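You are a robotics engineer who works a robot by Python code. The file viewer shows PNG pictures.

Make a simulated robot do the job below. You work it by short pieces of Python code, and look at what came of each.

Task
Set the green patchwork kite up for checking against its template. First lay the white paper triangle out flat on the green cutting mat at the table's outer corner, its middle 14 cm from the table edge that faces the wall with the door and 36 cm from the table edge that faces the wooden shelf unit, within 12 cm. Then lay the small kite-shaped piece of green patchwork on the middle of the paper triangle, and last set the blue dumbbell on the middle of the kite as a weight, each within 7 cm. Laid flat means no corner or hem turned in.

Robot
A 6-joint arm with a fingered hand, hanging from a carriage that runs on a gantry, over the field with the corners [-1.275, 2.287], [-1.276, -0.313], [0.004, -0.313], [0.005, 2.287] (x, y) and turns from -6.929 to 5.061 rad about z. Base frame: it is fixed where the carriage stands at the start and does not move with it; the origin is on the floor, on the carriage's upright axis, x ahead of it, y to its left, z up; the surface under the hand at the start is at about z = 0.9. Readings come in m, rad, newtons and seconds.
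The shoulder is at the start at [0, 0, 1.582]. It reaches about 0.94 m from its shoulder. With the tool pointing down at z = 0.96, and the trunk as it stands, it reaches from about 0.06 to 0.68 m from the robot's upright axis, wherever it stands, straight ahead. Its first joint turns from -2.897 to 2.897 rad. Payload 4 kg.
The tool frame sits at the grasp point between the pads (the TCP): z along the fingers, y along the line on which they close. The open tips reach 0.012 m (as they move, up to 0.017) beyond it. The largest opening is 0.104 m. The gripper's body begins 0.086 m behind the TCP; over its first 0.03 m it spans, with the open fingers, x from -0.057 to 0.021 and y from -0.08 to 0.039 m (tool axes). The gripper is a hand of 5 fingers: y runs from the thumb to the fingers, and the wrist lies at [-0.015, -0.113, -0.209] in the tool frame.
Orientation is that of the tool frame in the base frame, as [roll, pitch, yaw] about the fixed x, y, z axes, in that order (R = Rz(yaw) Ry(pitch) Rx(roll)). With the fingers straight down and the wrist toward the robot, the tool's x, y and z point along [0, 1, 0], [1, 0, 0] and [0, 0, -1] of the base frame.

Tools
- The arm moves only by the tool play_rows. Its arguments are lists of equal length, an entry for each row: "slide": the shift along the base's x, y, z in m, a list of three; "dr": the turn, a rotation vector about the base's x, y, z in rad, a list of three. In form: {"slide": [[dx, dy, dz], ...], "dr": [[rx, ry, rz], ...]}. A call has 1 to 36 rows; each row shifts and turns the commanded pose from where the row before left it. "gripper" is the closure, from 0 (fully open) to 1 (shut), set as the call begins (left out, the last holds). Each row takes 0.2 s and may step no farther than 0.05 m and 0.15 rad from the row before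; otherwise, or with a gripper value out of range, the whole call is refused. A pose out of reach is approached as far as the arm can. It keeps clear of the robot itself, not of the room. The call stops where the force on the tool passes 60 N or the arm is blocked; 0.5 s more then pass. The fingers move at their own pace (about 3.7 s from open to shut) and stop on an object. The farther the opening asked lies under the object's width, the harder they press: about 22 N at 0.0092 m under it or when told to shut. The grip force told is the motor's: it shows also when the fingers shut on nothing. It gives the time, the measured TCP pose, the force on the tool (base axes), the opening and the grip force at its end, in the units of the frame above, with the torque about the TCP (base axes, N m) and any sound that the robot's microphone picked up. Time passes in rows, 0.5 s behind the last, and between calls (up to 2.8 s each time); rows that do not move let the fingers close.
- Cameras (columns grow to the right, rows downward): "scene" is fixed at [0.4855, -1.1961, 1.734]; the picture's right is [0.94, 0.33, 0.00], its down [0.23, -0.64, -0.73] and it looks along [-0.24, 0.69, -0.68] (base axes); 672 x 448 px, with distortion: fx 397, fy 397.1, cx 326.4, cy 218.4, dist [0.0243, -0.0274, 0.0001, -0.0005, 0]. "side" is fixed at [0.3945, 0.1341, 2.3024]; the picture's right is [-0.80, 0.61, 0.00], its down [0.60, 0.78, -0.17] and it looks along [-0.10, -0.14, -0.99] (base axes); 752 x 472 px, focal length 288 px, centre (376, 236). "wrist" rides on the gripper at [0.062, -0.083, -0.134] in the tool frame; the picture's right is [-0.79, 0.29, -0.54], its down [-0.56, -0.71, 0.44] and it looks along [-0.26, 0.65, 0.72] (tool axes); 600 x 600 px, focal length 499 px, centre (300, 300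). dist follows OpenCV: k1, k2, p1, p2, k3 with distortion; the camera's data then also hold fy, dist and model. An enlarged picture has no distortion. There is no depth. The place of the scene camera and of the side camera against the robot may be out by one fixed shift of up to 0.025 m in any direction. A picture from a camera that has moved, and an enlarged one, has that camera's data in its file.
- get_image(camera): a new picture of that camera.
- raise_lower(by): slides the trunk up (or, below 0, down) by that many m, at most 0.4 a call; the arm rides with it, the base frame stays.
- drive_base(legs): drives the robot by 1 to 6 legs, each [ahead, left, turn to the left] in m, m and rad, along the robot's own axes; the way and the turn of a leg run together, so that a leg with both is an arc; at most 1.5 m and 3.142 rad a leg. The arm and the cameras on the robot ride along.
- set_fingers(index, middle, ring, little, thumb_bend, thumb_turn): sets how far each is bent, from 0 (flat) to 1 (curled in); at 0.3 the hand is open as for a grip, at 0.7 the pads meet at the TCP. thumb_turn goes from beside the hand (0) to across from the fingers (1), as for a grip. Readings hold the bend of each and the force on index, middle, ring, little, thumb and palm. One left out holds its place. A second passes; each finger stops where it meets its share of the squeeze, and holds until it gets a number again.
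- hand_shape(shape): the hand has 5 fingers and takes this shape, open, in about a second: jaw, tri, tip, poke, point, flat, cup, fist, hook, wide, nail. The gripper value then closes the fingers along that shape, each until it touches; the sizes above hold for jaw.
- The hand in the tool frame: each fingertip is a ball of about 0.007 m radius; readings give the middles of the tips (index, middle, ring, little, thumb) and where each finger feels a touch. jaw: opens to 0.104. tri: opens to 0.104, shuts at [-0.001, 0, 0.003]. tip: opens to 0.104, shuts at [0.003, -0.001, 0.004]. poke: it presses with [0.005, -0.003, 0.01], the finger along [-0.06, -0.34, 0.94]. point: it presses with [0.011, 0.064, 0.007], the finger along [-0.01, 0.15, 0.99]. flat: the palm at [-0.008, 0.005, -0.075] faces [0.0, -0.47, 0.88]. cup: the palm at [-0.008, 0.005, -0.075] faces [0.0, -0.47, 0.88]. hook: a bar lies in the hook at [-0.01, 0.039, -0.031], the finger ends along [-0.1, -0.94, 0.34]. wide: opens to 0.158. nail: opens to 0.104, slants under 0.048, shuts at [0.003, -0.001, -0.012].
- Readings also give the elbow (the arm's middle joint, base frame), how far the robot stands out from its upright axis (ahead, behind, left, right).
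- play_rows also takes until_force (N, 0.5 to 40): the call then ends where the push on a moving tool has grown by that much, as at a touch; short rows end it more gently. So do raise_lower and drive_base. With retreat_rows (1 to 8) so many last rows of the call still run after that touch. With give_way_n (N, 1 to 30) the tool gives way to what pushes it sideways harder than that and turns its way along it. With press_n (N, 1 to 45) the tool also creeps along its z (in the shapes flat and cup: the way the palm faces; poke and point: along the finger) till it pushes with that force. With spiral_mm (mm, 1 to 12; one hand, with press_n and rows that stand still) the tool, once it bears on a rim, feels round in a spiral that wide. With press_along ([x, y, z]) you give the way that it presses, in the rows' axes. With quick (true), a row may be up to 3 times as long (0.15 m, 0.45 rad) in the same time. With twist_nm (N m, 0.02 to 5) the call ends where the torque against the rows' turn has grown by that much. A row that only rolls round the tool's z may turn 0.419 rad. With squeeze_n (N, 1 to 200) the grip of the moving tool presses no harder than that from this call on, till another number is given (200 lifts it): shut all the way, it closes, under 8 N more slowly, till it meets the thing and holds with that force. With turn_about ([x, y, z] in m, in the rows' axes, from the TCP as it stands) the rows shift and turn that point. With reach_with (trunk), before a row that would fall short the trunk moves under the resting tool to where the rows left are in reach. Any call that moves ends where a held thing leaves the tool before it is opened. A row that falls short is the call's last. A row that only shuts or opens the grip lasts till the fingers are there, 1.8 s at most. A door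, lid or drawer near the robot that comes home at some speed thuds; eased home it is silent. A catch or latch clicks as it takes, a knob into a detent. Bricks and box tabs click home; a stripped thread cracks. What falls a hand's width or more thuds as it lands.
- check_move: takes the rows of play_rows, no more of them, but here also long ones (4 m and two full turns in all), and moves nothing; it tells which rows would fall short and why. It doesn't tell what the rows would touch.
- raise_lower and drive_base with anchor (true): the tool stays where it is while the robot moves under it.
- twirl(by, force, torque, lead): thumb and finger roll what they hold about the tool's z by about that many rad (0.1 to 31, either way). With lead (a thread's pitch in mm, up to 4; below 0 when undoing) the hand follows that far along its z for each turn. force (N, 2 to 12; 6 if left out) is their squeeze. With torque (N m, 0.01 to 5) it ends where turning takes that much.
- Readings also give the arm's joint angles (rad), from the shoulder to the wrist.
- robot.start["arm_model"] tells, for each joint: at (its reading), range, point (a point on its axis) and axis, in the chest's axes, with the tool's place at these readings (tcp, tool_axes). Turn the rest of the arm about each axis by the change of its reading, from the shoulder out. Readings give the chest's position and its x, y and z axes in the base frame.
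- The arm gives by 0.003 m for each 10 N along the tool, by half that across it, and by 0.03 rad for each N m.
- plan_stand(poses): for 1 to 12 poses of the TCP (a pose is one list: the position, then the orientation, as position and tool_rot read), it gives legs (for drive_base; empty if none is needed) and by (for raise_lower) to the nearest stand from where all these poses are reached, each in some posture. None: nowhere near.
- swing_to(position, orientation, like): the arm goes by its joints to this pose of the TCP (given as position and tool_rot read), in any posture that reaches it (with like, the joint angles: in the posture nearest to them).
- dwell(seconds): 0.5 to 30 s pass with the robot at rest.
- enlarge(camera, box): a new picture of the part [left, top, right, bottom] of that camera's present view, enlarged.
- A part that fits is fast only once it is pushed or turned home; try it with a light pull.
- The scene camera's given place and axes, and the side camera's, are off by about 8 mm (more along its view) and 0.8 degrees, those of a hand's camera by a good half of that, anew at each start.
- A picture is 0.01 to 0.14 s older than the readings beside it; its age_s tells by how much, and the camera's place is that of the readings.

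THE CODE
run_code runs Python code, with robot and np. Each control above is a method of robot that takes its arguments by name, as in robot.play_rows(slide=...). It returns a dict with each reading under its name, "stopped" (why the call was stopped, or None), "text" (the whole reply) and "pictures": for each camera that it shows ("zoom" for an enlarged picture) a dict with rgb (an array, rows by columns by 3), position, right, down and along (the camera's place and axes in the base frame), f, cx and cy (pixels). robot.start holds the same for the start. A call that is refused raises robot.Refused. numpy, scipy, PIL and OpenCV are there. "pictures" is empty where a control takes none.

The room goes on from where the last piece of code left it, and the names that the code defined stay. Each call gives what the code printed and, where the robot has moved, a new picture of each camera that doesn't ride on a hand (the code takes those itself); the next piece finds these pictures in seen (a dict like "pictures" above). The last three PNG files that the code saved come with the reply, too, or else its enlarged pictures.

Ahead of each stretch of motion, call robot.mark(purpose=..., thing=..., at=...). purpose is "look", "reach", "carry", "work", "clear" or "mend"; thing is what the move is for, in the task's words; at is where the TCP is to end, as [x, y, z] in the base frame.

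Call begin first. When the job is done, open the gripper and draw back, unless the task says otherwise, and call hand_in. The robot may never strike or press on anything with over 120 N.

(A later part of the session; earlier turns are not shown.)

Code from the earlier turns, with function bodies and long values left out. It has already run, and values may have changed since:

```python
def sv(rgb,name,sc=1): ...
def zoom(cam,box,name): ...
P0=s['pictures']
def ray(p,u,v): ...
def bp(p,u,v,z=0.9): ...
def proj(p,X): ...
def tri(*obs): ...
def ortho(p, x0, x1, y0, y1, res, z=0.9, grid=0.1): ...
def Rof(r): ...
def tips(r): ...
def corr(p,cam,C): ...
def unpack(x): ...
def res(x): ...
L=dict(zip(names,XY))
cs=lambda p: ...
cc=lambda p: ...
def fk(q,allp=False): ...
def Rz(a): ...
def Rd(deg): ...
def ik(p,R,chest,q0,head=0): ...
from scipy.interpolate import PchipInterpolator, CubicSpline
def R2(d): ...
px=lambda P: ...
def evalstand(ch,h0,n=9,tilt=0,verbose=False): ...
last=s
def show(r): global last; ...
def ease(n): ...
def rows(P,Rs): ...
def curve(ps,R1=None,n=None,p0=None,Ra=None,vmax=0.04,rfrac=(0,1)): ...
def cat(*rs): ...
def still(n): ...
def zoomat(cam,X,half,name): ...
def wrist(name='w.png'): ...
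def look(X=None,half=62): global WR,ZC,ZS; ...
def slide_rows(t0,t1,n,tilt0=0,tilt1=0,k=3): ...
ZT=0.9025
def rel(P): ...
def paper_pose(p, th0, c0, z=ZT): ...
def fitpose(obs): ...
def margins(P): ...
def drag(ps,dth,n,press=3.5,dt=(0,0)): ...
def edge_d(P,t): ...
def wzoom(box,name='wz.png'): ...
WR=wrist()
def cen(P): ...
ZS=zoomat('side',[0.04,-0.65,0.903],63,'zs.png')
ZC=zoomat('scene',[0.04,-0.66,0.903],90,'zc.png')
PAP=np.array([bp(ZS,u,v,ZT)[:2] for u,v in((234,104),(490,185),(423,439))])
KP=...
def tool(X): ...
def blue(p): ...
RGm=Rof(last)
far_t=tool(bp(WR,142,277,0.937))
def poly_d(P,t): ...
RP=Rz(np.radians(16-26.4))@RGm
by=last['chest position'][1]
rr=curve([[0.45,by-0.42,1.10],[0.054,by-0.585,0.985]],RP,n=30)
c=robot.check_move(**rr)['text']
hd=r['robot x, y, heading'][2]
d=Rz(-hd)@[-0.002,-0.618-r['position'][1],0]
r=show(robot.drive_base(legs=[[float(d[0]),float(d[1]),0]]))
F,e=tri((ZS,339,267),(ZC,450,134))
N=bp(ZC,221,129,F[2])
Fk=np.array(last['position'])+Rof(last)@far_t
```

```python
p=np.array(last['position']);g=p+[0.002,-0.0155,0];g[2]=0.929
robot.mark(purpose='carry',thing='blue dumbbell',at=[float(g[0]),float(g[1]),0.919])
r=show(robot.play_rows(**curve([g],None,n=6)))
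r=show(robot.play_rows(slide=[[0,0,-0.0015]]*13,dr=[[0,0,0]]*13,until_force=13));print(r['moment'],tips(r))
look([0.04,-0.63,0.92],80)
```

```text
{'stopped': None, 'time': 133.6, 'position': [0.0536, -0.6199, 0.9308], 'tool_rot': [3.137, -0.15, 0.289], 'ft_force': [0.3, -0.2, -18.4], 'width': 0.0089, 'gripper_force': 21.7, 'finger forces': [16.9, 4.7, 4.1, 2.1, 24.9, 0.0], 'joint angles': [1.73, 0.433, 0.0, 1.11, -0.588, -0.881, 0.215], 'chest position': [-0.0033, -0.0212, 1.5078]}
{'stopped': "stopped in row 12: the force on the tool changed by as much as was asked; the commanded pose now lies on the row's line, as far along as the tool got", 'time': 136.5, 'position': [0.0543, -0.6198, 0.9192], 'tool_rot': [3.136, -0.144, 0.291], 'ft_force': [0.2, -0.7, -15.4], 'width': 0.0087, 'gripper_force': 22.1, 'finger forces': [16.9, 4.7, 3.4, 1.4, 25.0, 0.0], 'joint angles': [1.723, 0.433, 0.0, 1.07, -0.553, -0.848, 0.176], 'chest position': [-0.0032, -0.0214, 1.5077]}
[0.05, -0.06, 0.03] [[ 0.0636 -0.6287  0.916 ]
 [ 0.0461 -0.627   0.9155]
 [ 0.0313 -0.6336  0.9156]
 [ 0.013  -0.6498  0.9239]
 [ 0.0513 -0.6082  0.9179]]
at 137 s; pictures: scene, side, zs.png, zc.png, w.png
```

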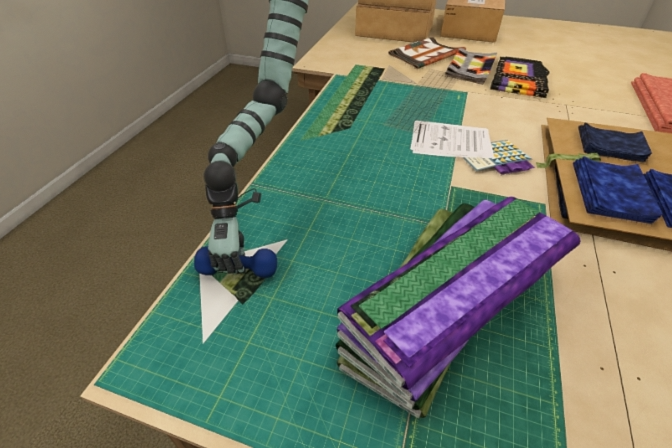

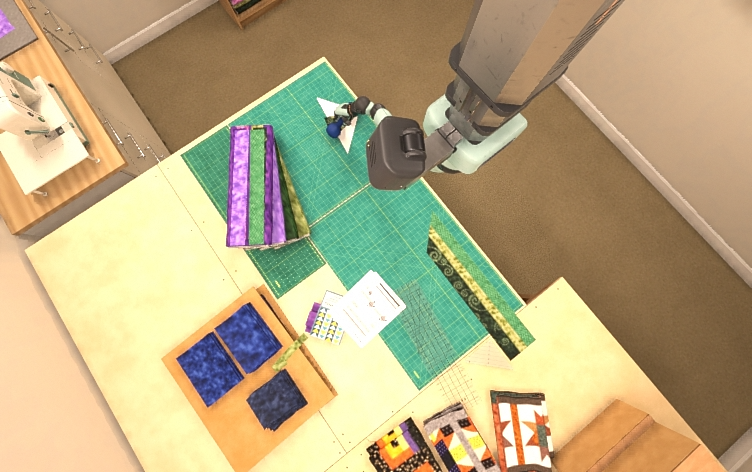

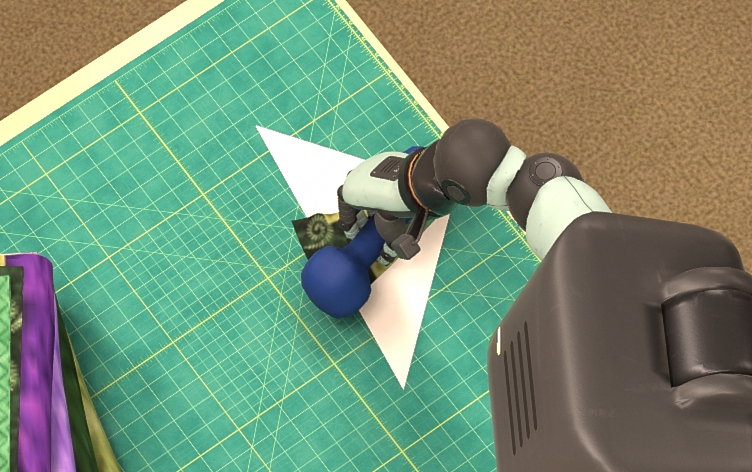

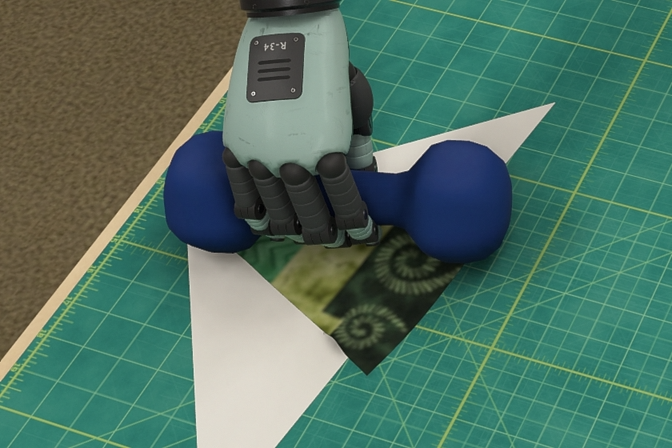

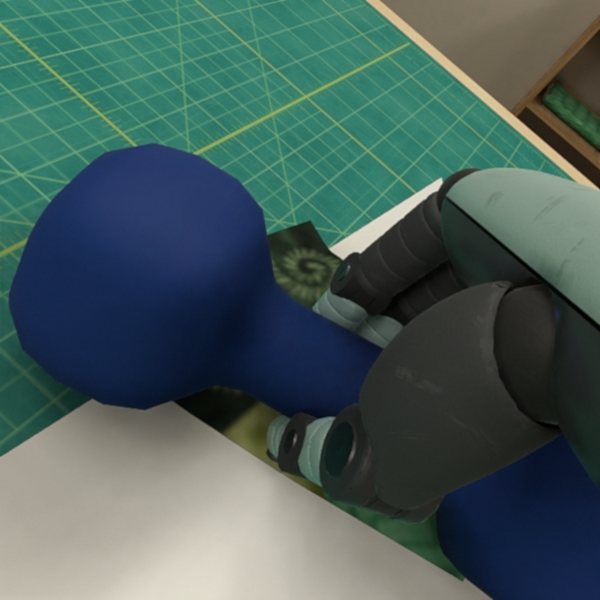

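```python
F,e=tri((ZS,336,284),(ZC,458,201));N=bp(ZC,220,191,F[2]);print(F,e,N,poly_d(KP,F[:2]),poly_d(KP,N[:2]))
r=show(robot.play_rows(slide=[[0,0,-0.002],[0,0,-0.0017]],dr=[[0,0,0]]*2));print(r['moment'])
assert r['ft_force'][2]>-11
robot.mark(purpose='clear',thing='blue dumbbell',at=[0.05,-0.53,1.08])
r=show(robot.play_rows(**still(3),gripper=0.25));print(r['moment'],r['fingertips'],r.get('touch'))
look([0.04,-0.63,0.92],80)
```

```text
[ 0.1128 -0.6023  0.9396] [np.float64(0.0010878414280301415), np.float64(0.0010878414280301738)] [-0.0298 -0.6426  0.9396] 0.008045867589172544 0.0064220225619218176
{'stopped': None, 'time': 137.1, 'position': [0.0542, -0.62, 0.9188], 'tool_rot': [3.132, -0.143, 0.29], 'ft_force': [0.6, 2.9, -6.0], 'width': 0.0088, 'gripper_force': 22.3, 'finger forces': [15.4, 3.4, 2.7, 1.1, 24.6, 0.0], 'joint angles': [1.723, 0.431, 0.0, 1.07, -0.55, -0.843, 0.173], 'chest position': [-0.0031, -0.0214, 1.508]}
[-0.03, -0.01, 0.0]
{'stopped': None, 'time': 141.4, 'position': [0.0521, -0.6195, 0.9188], 'tool_rot': [3.134, -0.15, 0.288], 'ft_force': [0.6, -0.1, -0.5], 'width': 0.0776, 'gripper_force': 0.1, 'finger forces': [0.0, 0.0, 0.1, 0.1, 0.0, 0.0], 'joint angles': [1.73, 0.426, 0.0, 1.077, -0.565, -0.846, 0.187], 'chest position': [-0.0021, -0.0218, 1.5076]}
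[0.01, -0.01, -0.02] [[0.0097, 0.0459, 0.0035], [-0.0097, 0.0463, 0.0038], [-0.0298, 0.0454, 0.0017], [-0.0529, 0.046, -0.0137], [-0.0003, -0.0468, 0.0031]] None
at 141 s; pictures: scene, side, zs.png, zc.png, w.png
```

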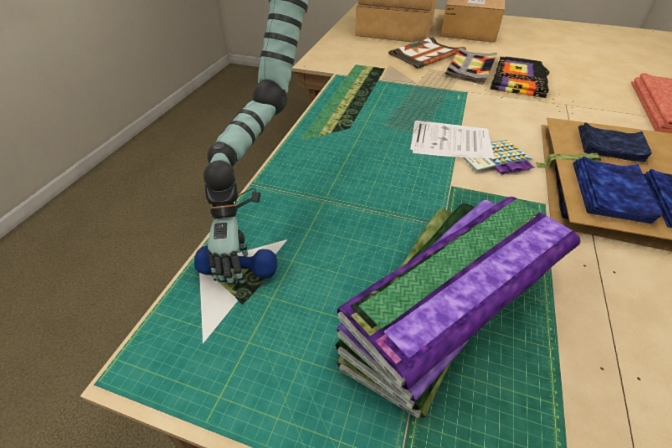

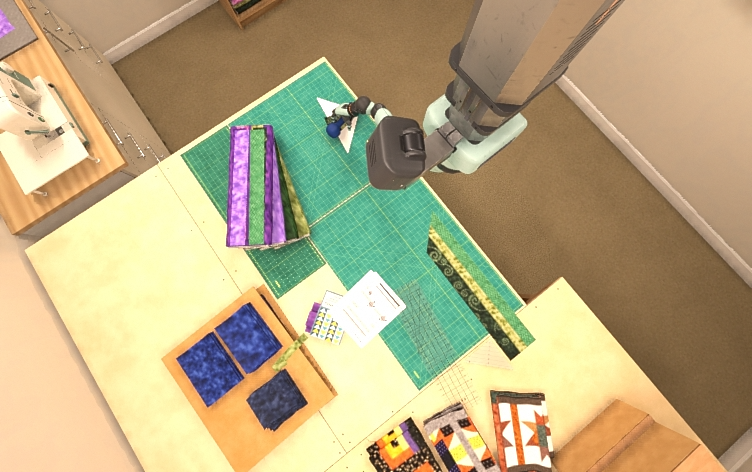

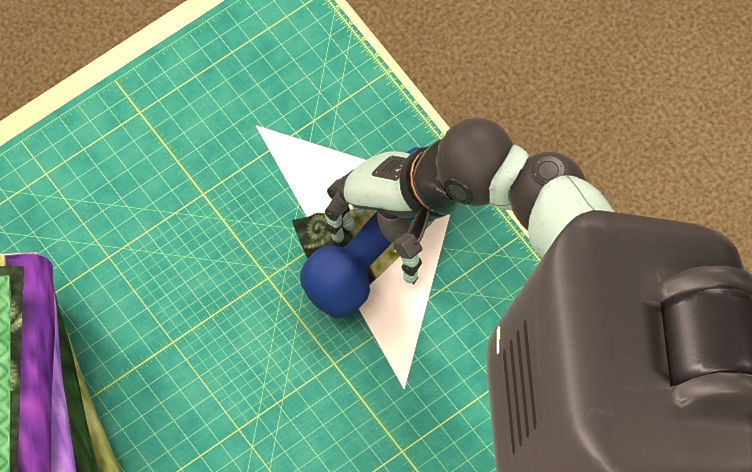

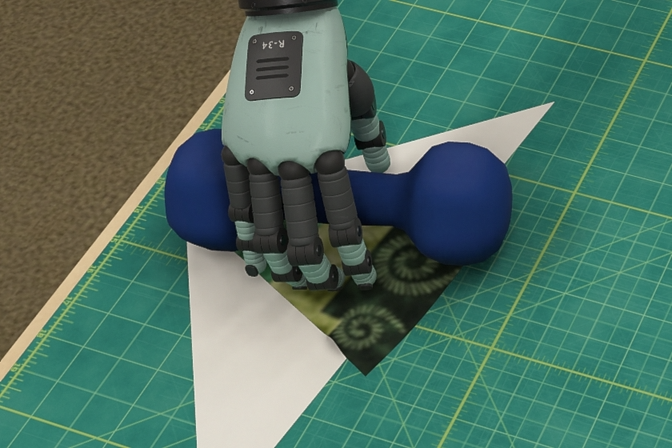

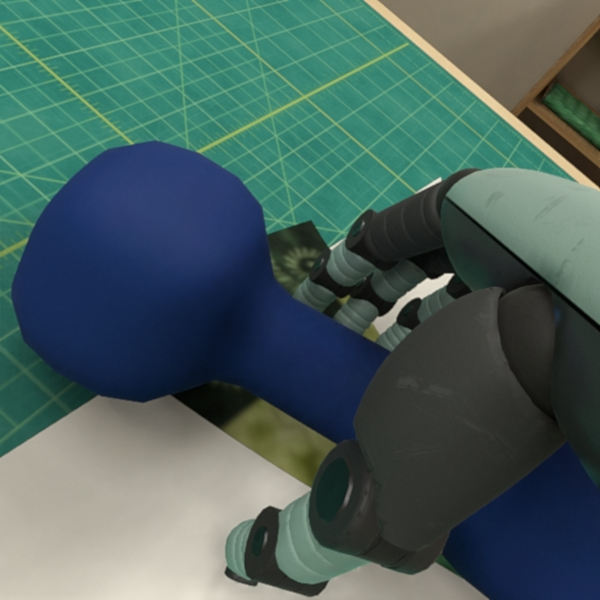

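```python
p=np.array(last['position']);E=[0.10,-0.52,1.05]
q=np.array(last['joint angles'])
for X in (p+[0,0,0.08],E):
    q,e,m=ik(X,Rof(last),np.array(last['chest position']),q,0.03);print(q.round(2),e)
rr=curve([p+[0.001,0,0.04],p+[0.004,0.003,0.08],E],None,n=11)
c=robot.check_move(**rr)['text'];assert c.startswith('every'),c
robot.mark(purpose='clear',thing='blue dumbbell',at=E)
r=show(robot.play_rows(**rr,gripper=0.0))
look([0.04,-0.66,0.92],95)
```

```text
[ 1.76  0.45  0.    1.31 -0.82 -1.04  0.46] 3.9207163560700934e-09
[ 1.73  0.31  0.    1.77 -1.4  -1.2   1.13] 2.551470921407405e-09
{'stopped': None, 'time': 144.0, 'position': [0.1014, -0.5222, 1.0462], 'tool_rot': [3.134, -0.15, 0.288], 'ft_force': [-0.2, 0.0, 0.4], 'width': 0.0965, 'gripper_force': 0.1, 'finger forces': [0.0, 0.1, 0.0, 0.0, 0.1, 0.1], 'joint angles': [1.726, 0.298, 0.0, 1.765, -1.354, -1.201, 1.082], 'chest position': [-0.0022, -0.0219, 1.5077]}
at 144 s; pictures: scene, side, zs.png, zc.png, w.png
```

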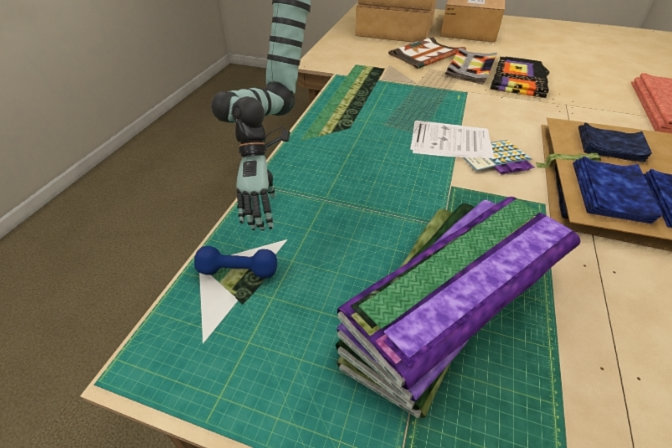

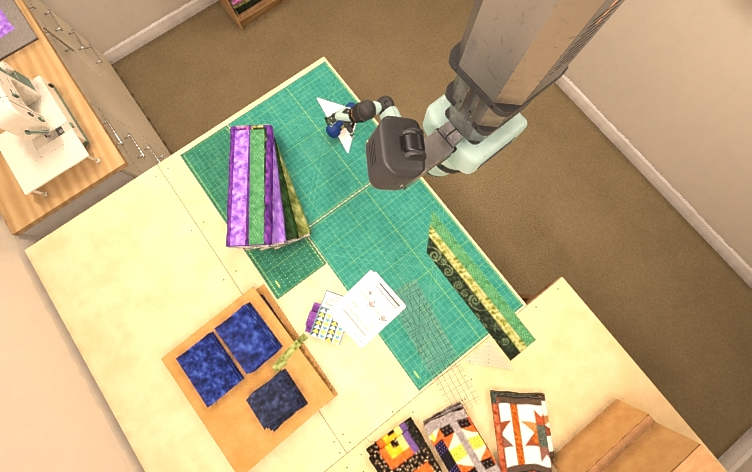

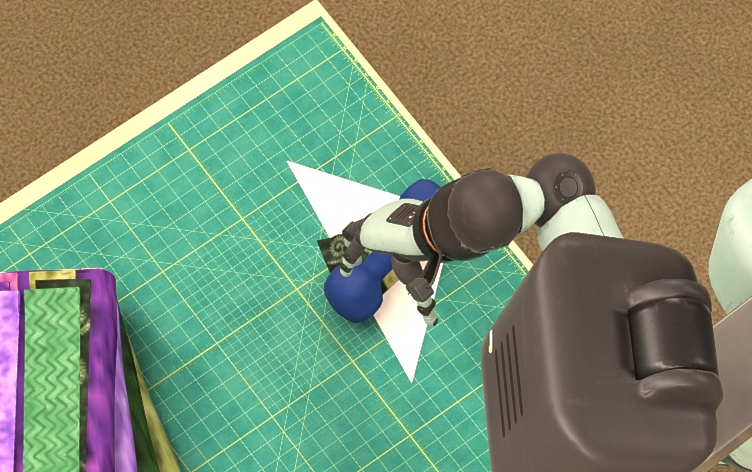

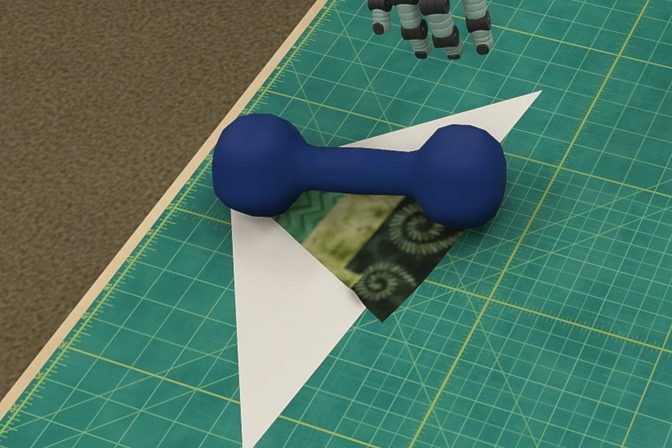

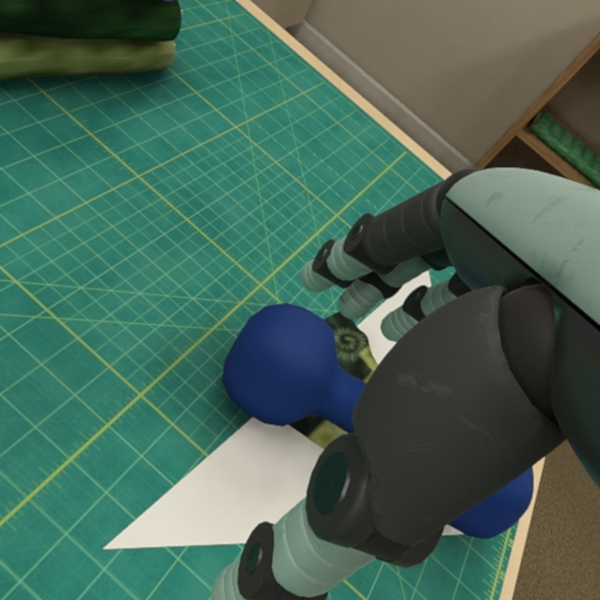

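```python
F2=bp(ZC,460,176,0.9396);N2=bp(ZC,260,165,0.9396);print(F2,N2,F2-F,N2-N,poly_d(KP,F2[:2]),poly_d(KP,N2[:2]))
print('dumbbell-kite',np.linalg.norm((F2+N2)[:2]/2-cen(KP)[0]),'kite-paper',np.linalg.norm(cen(KP)[0]-PAP.mean(0)),'paper',PAP.mean(0)-L['corner'])
print(bp(ZS,286,161,ZT)[:2]-PAP[0],bp(ZS,412,383,ZT)[:2]-PAP[2],bp(ZC,383,322,ZT)[:2]-KP[1])
a=robot.get_image(camera='side')['pictures']['side']['rgb'];b=robot.get_image(camera='scene')['pictures']['scene']['rgb']
sv(np.clip(np.abs(a.astype(int)-P0['side']['rgb'])*3,0,255),'d1.png');sv(np.clip(np.abs(b.astype(int)-P0['scene']['rgb'])*3,0,255),'d2.png')
Z=zoomat('scene',[0.04,-0.64,0.92],56,'zc.png')
```

```text
[ 0.1119 -0.6037  0.9396] [-0.0295 -0.6415  0.9396] [-0.0009 -0.0014 -0.    ] [ 0.0003  0.0011 -0.    ] 0.008683393730080482 0.006541426304514016
dumbbell-kite 0.025662326132501495 kite-paper 0.015341226233109986 paper [0.1453 0.3646]
[0.0002 0.001 ] [-0.0006  0.0013] [-0.0009  0.001 ]
at 147 s; pictures: d1.png, d2.png, zc.png
```

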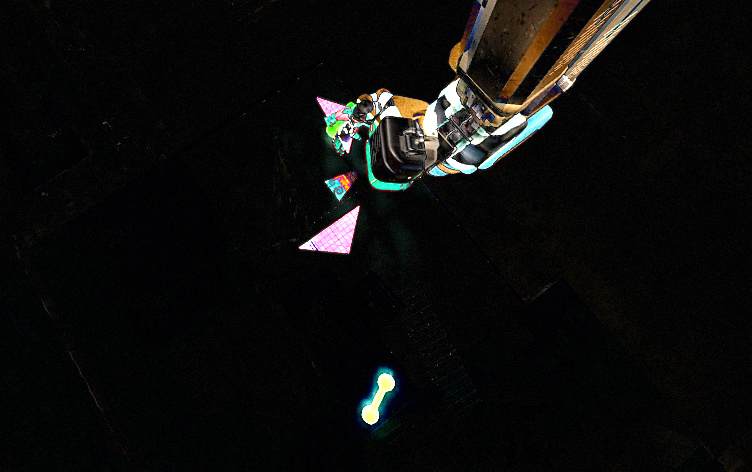

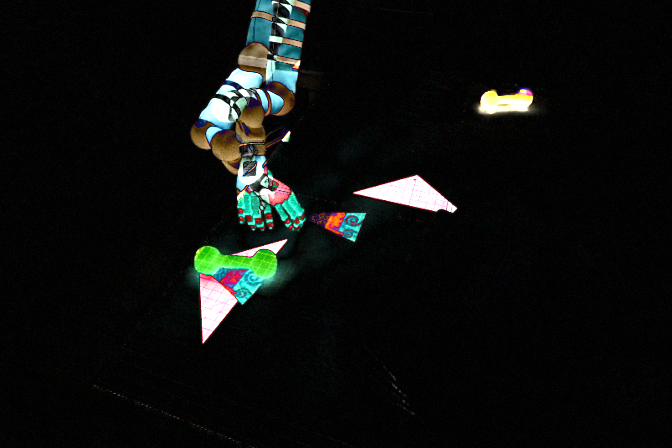

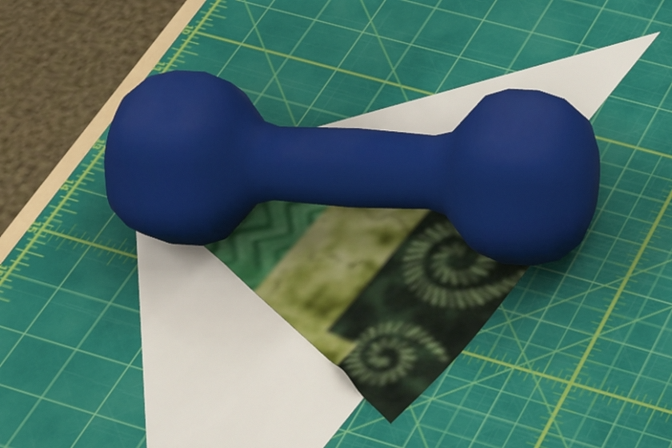

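```python
c0=np.argwhere(blue(Z)).mean(0)
r=robot.dwell(seconds=3)
Z2=zoomat('scene',[0.04,-0.64,0.92],56,'zc.png');print(c0,np.argwhere(blue(Z2)).mean(0))
sv(np.clip(np.abs(Z2['rgb'].astype(int)-Z['rgb'])*5,0,255),'d1.png')
```

```text
[164.9215 351.7381] [164.9471 351.7239]
at 152 s; pictures: scene, side, zc.png, d1.png
```

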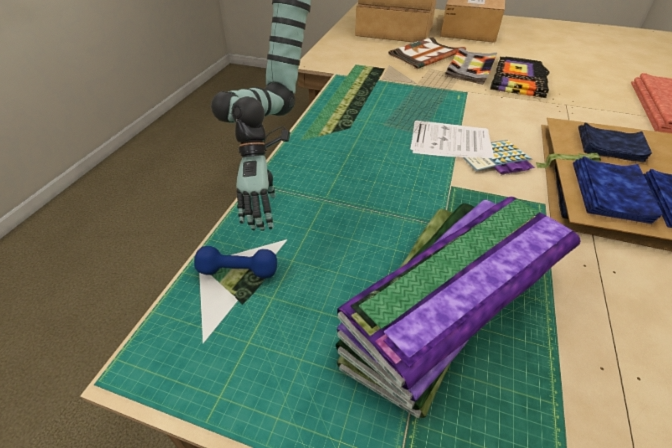

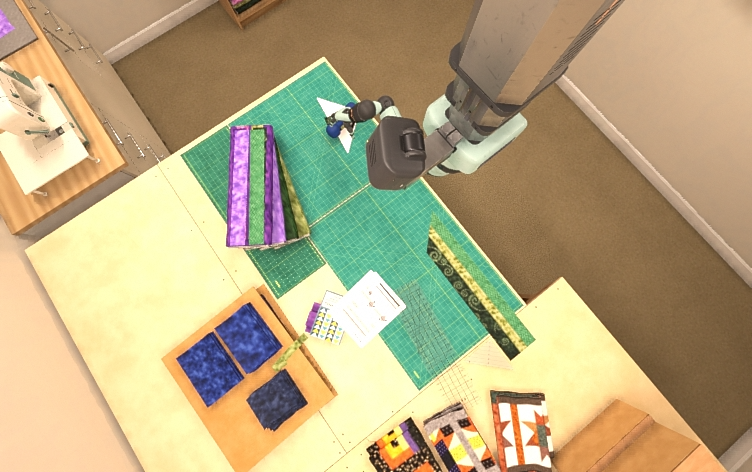

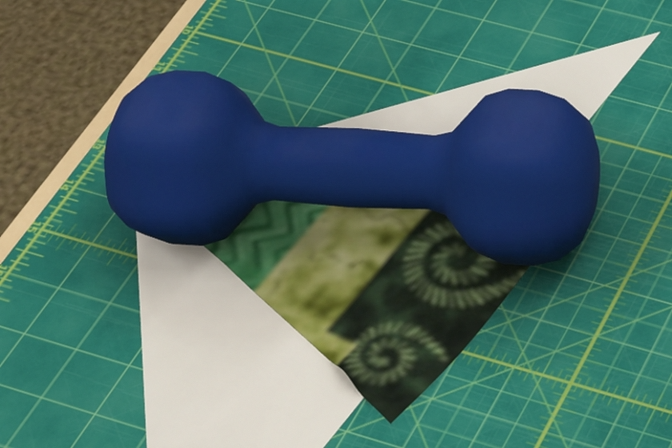

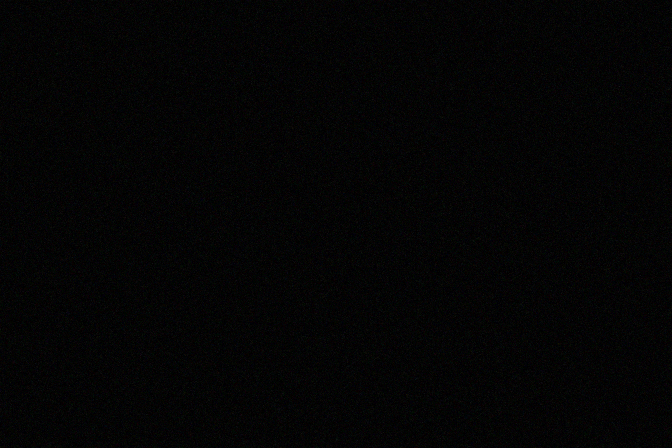

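Request:
hand_in()

```text
Handed in.
```

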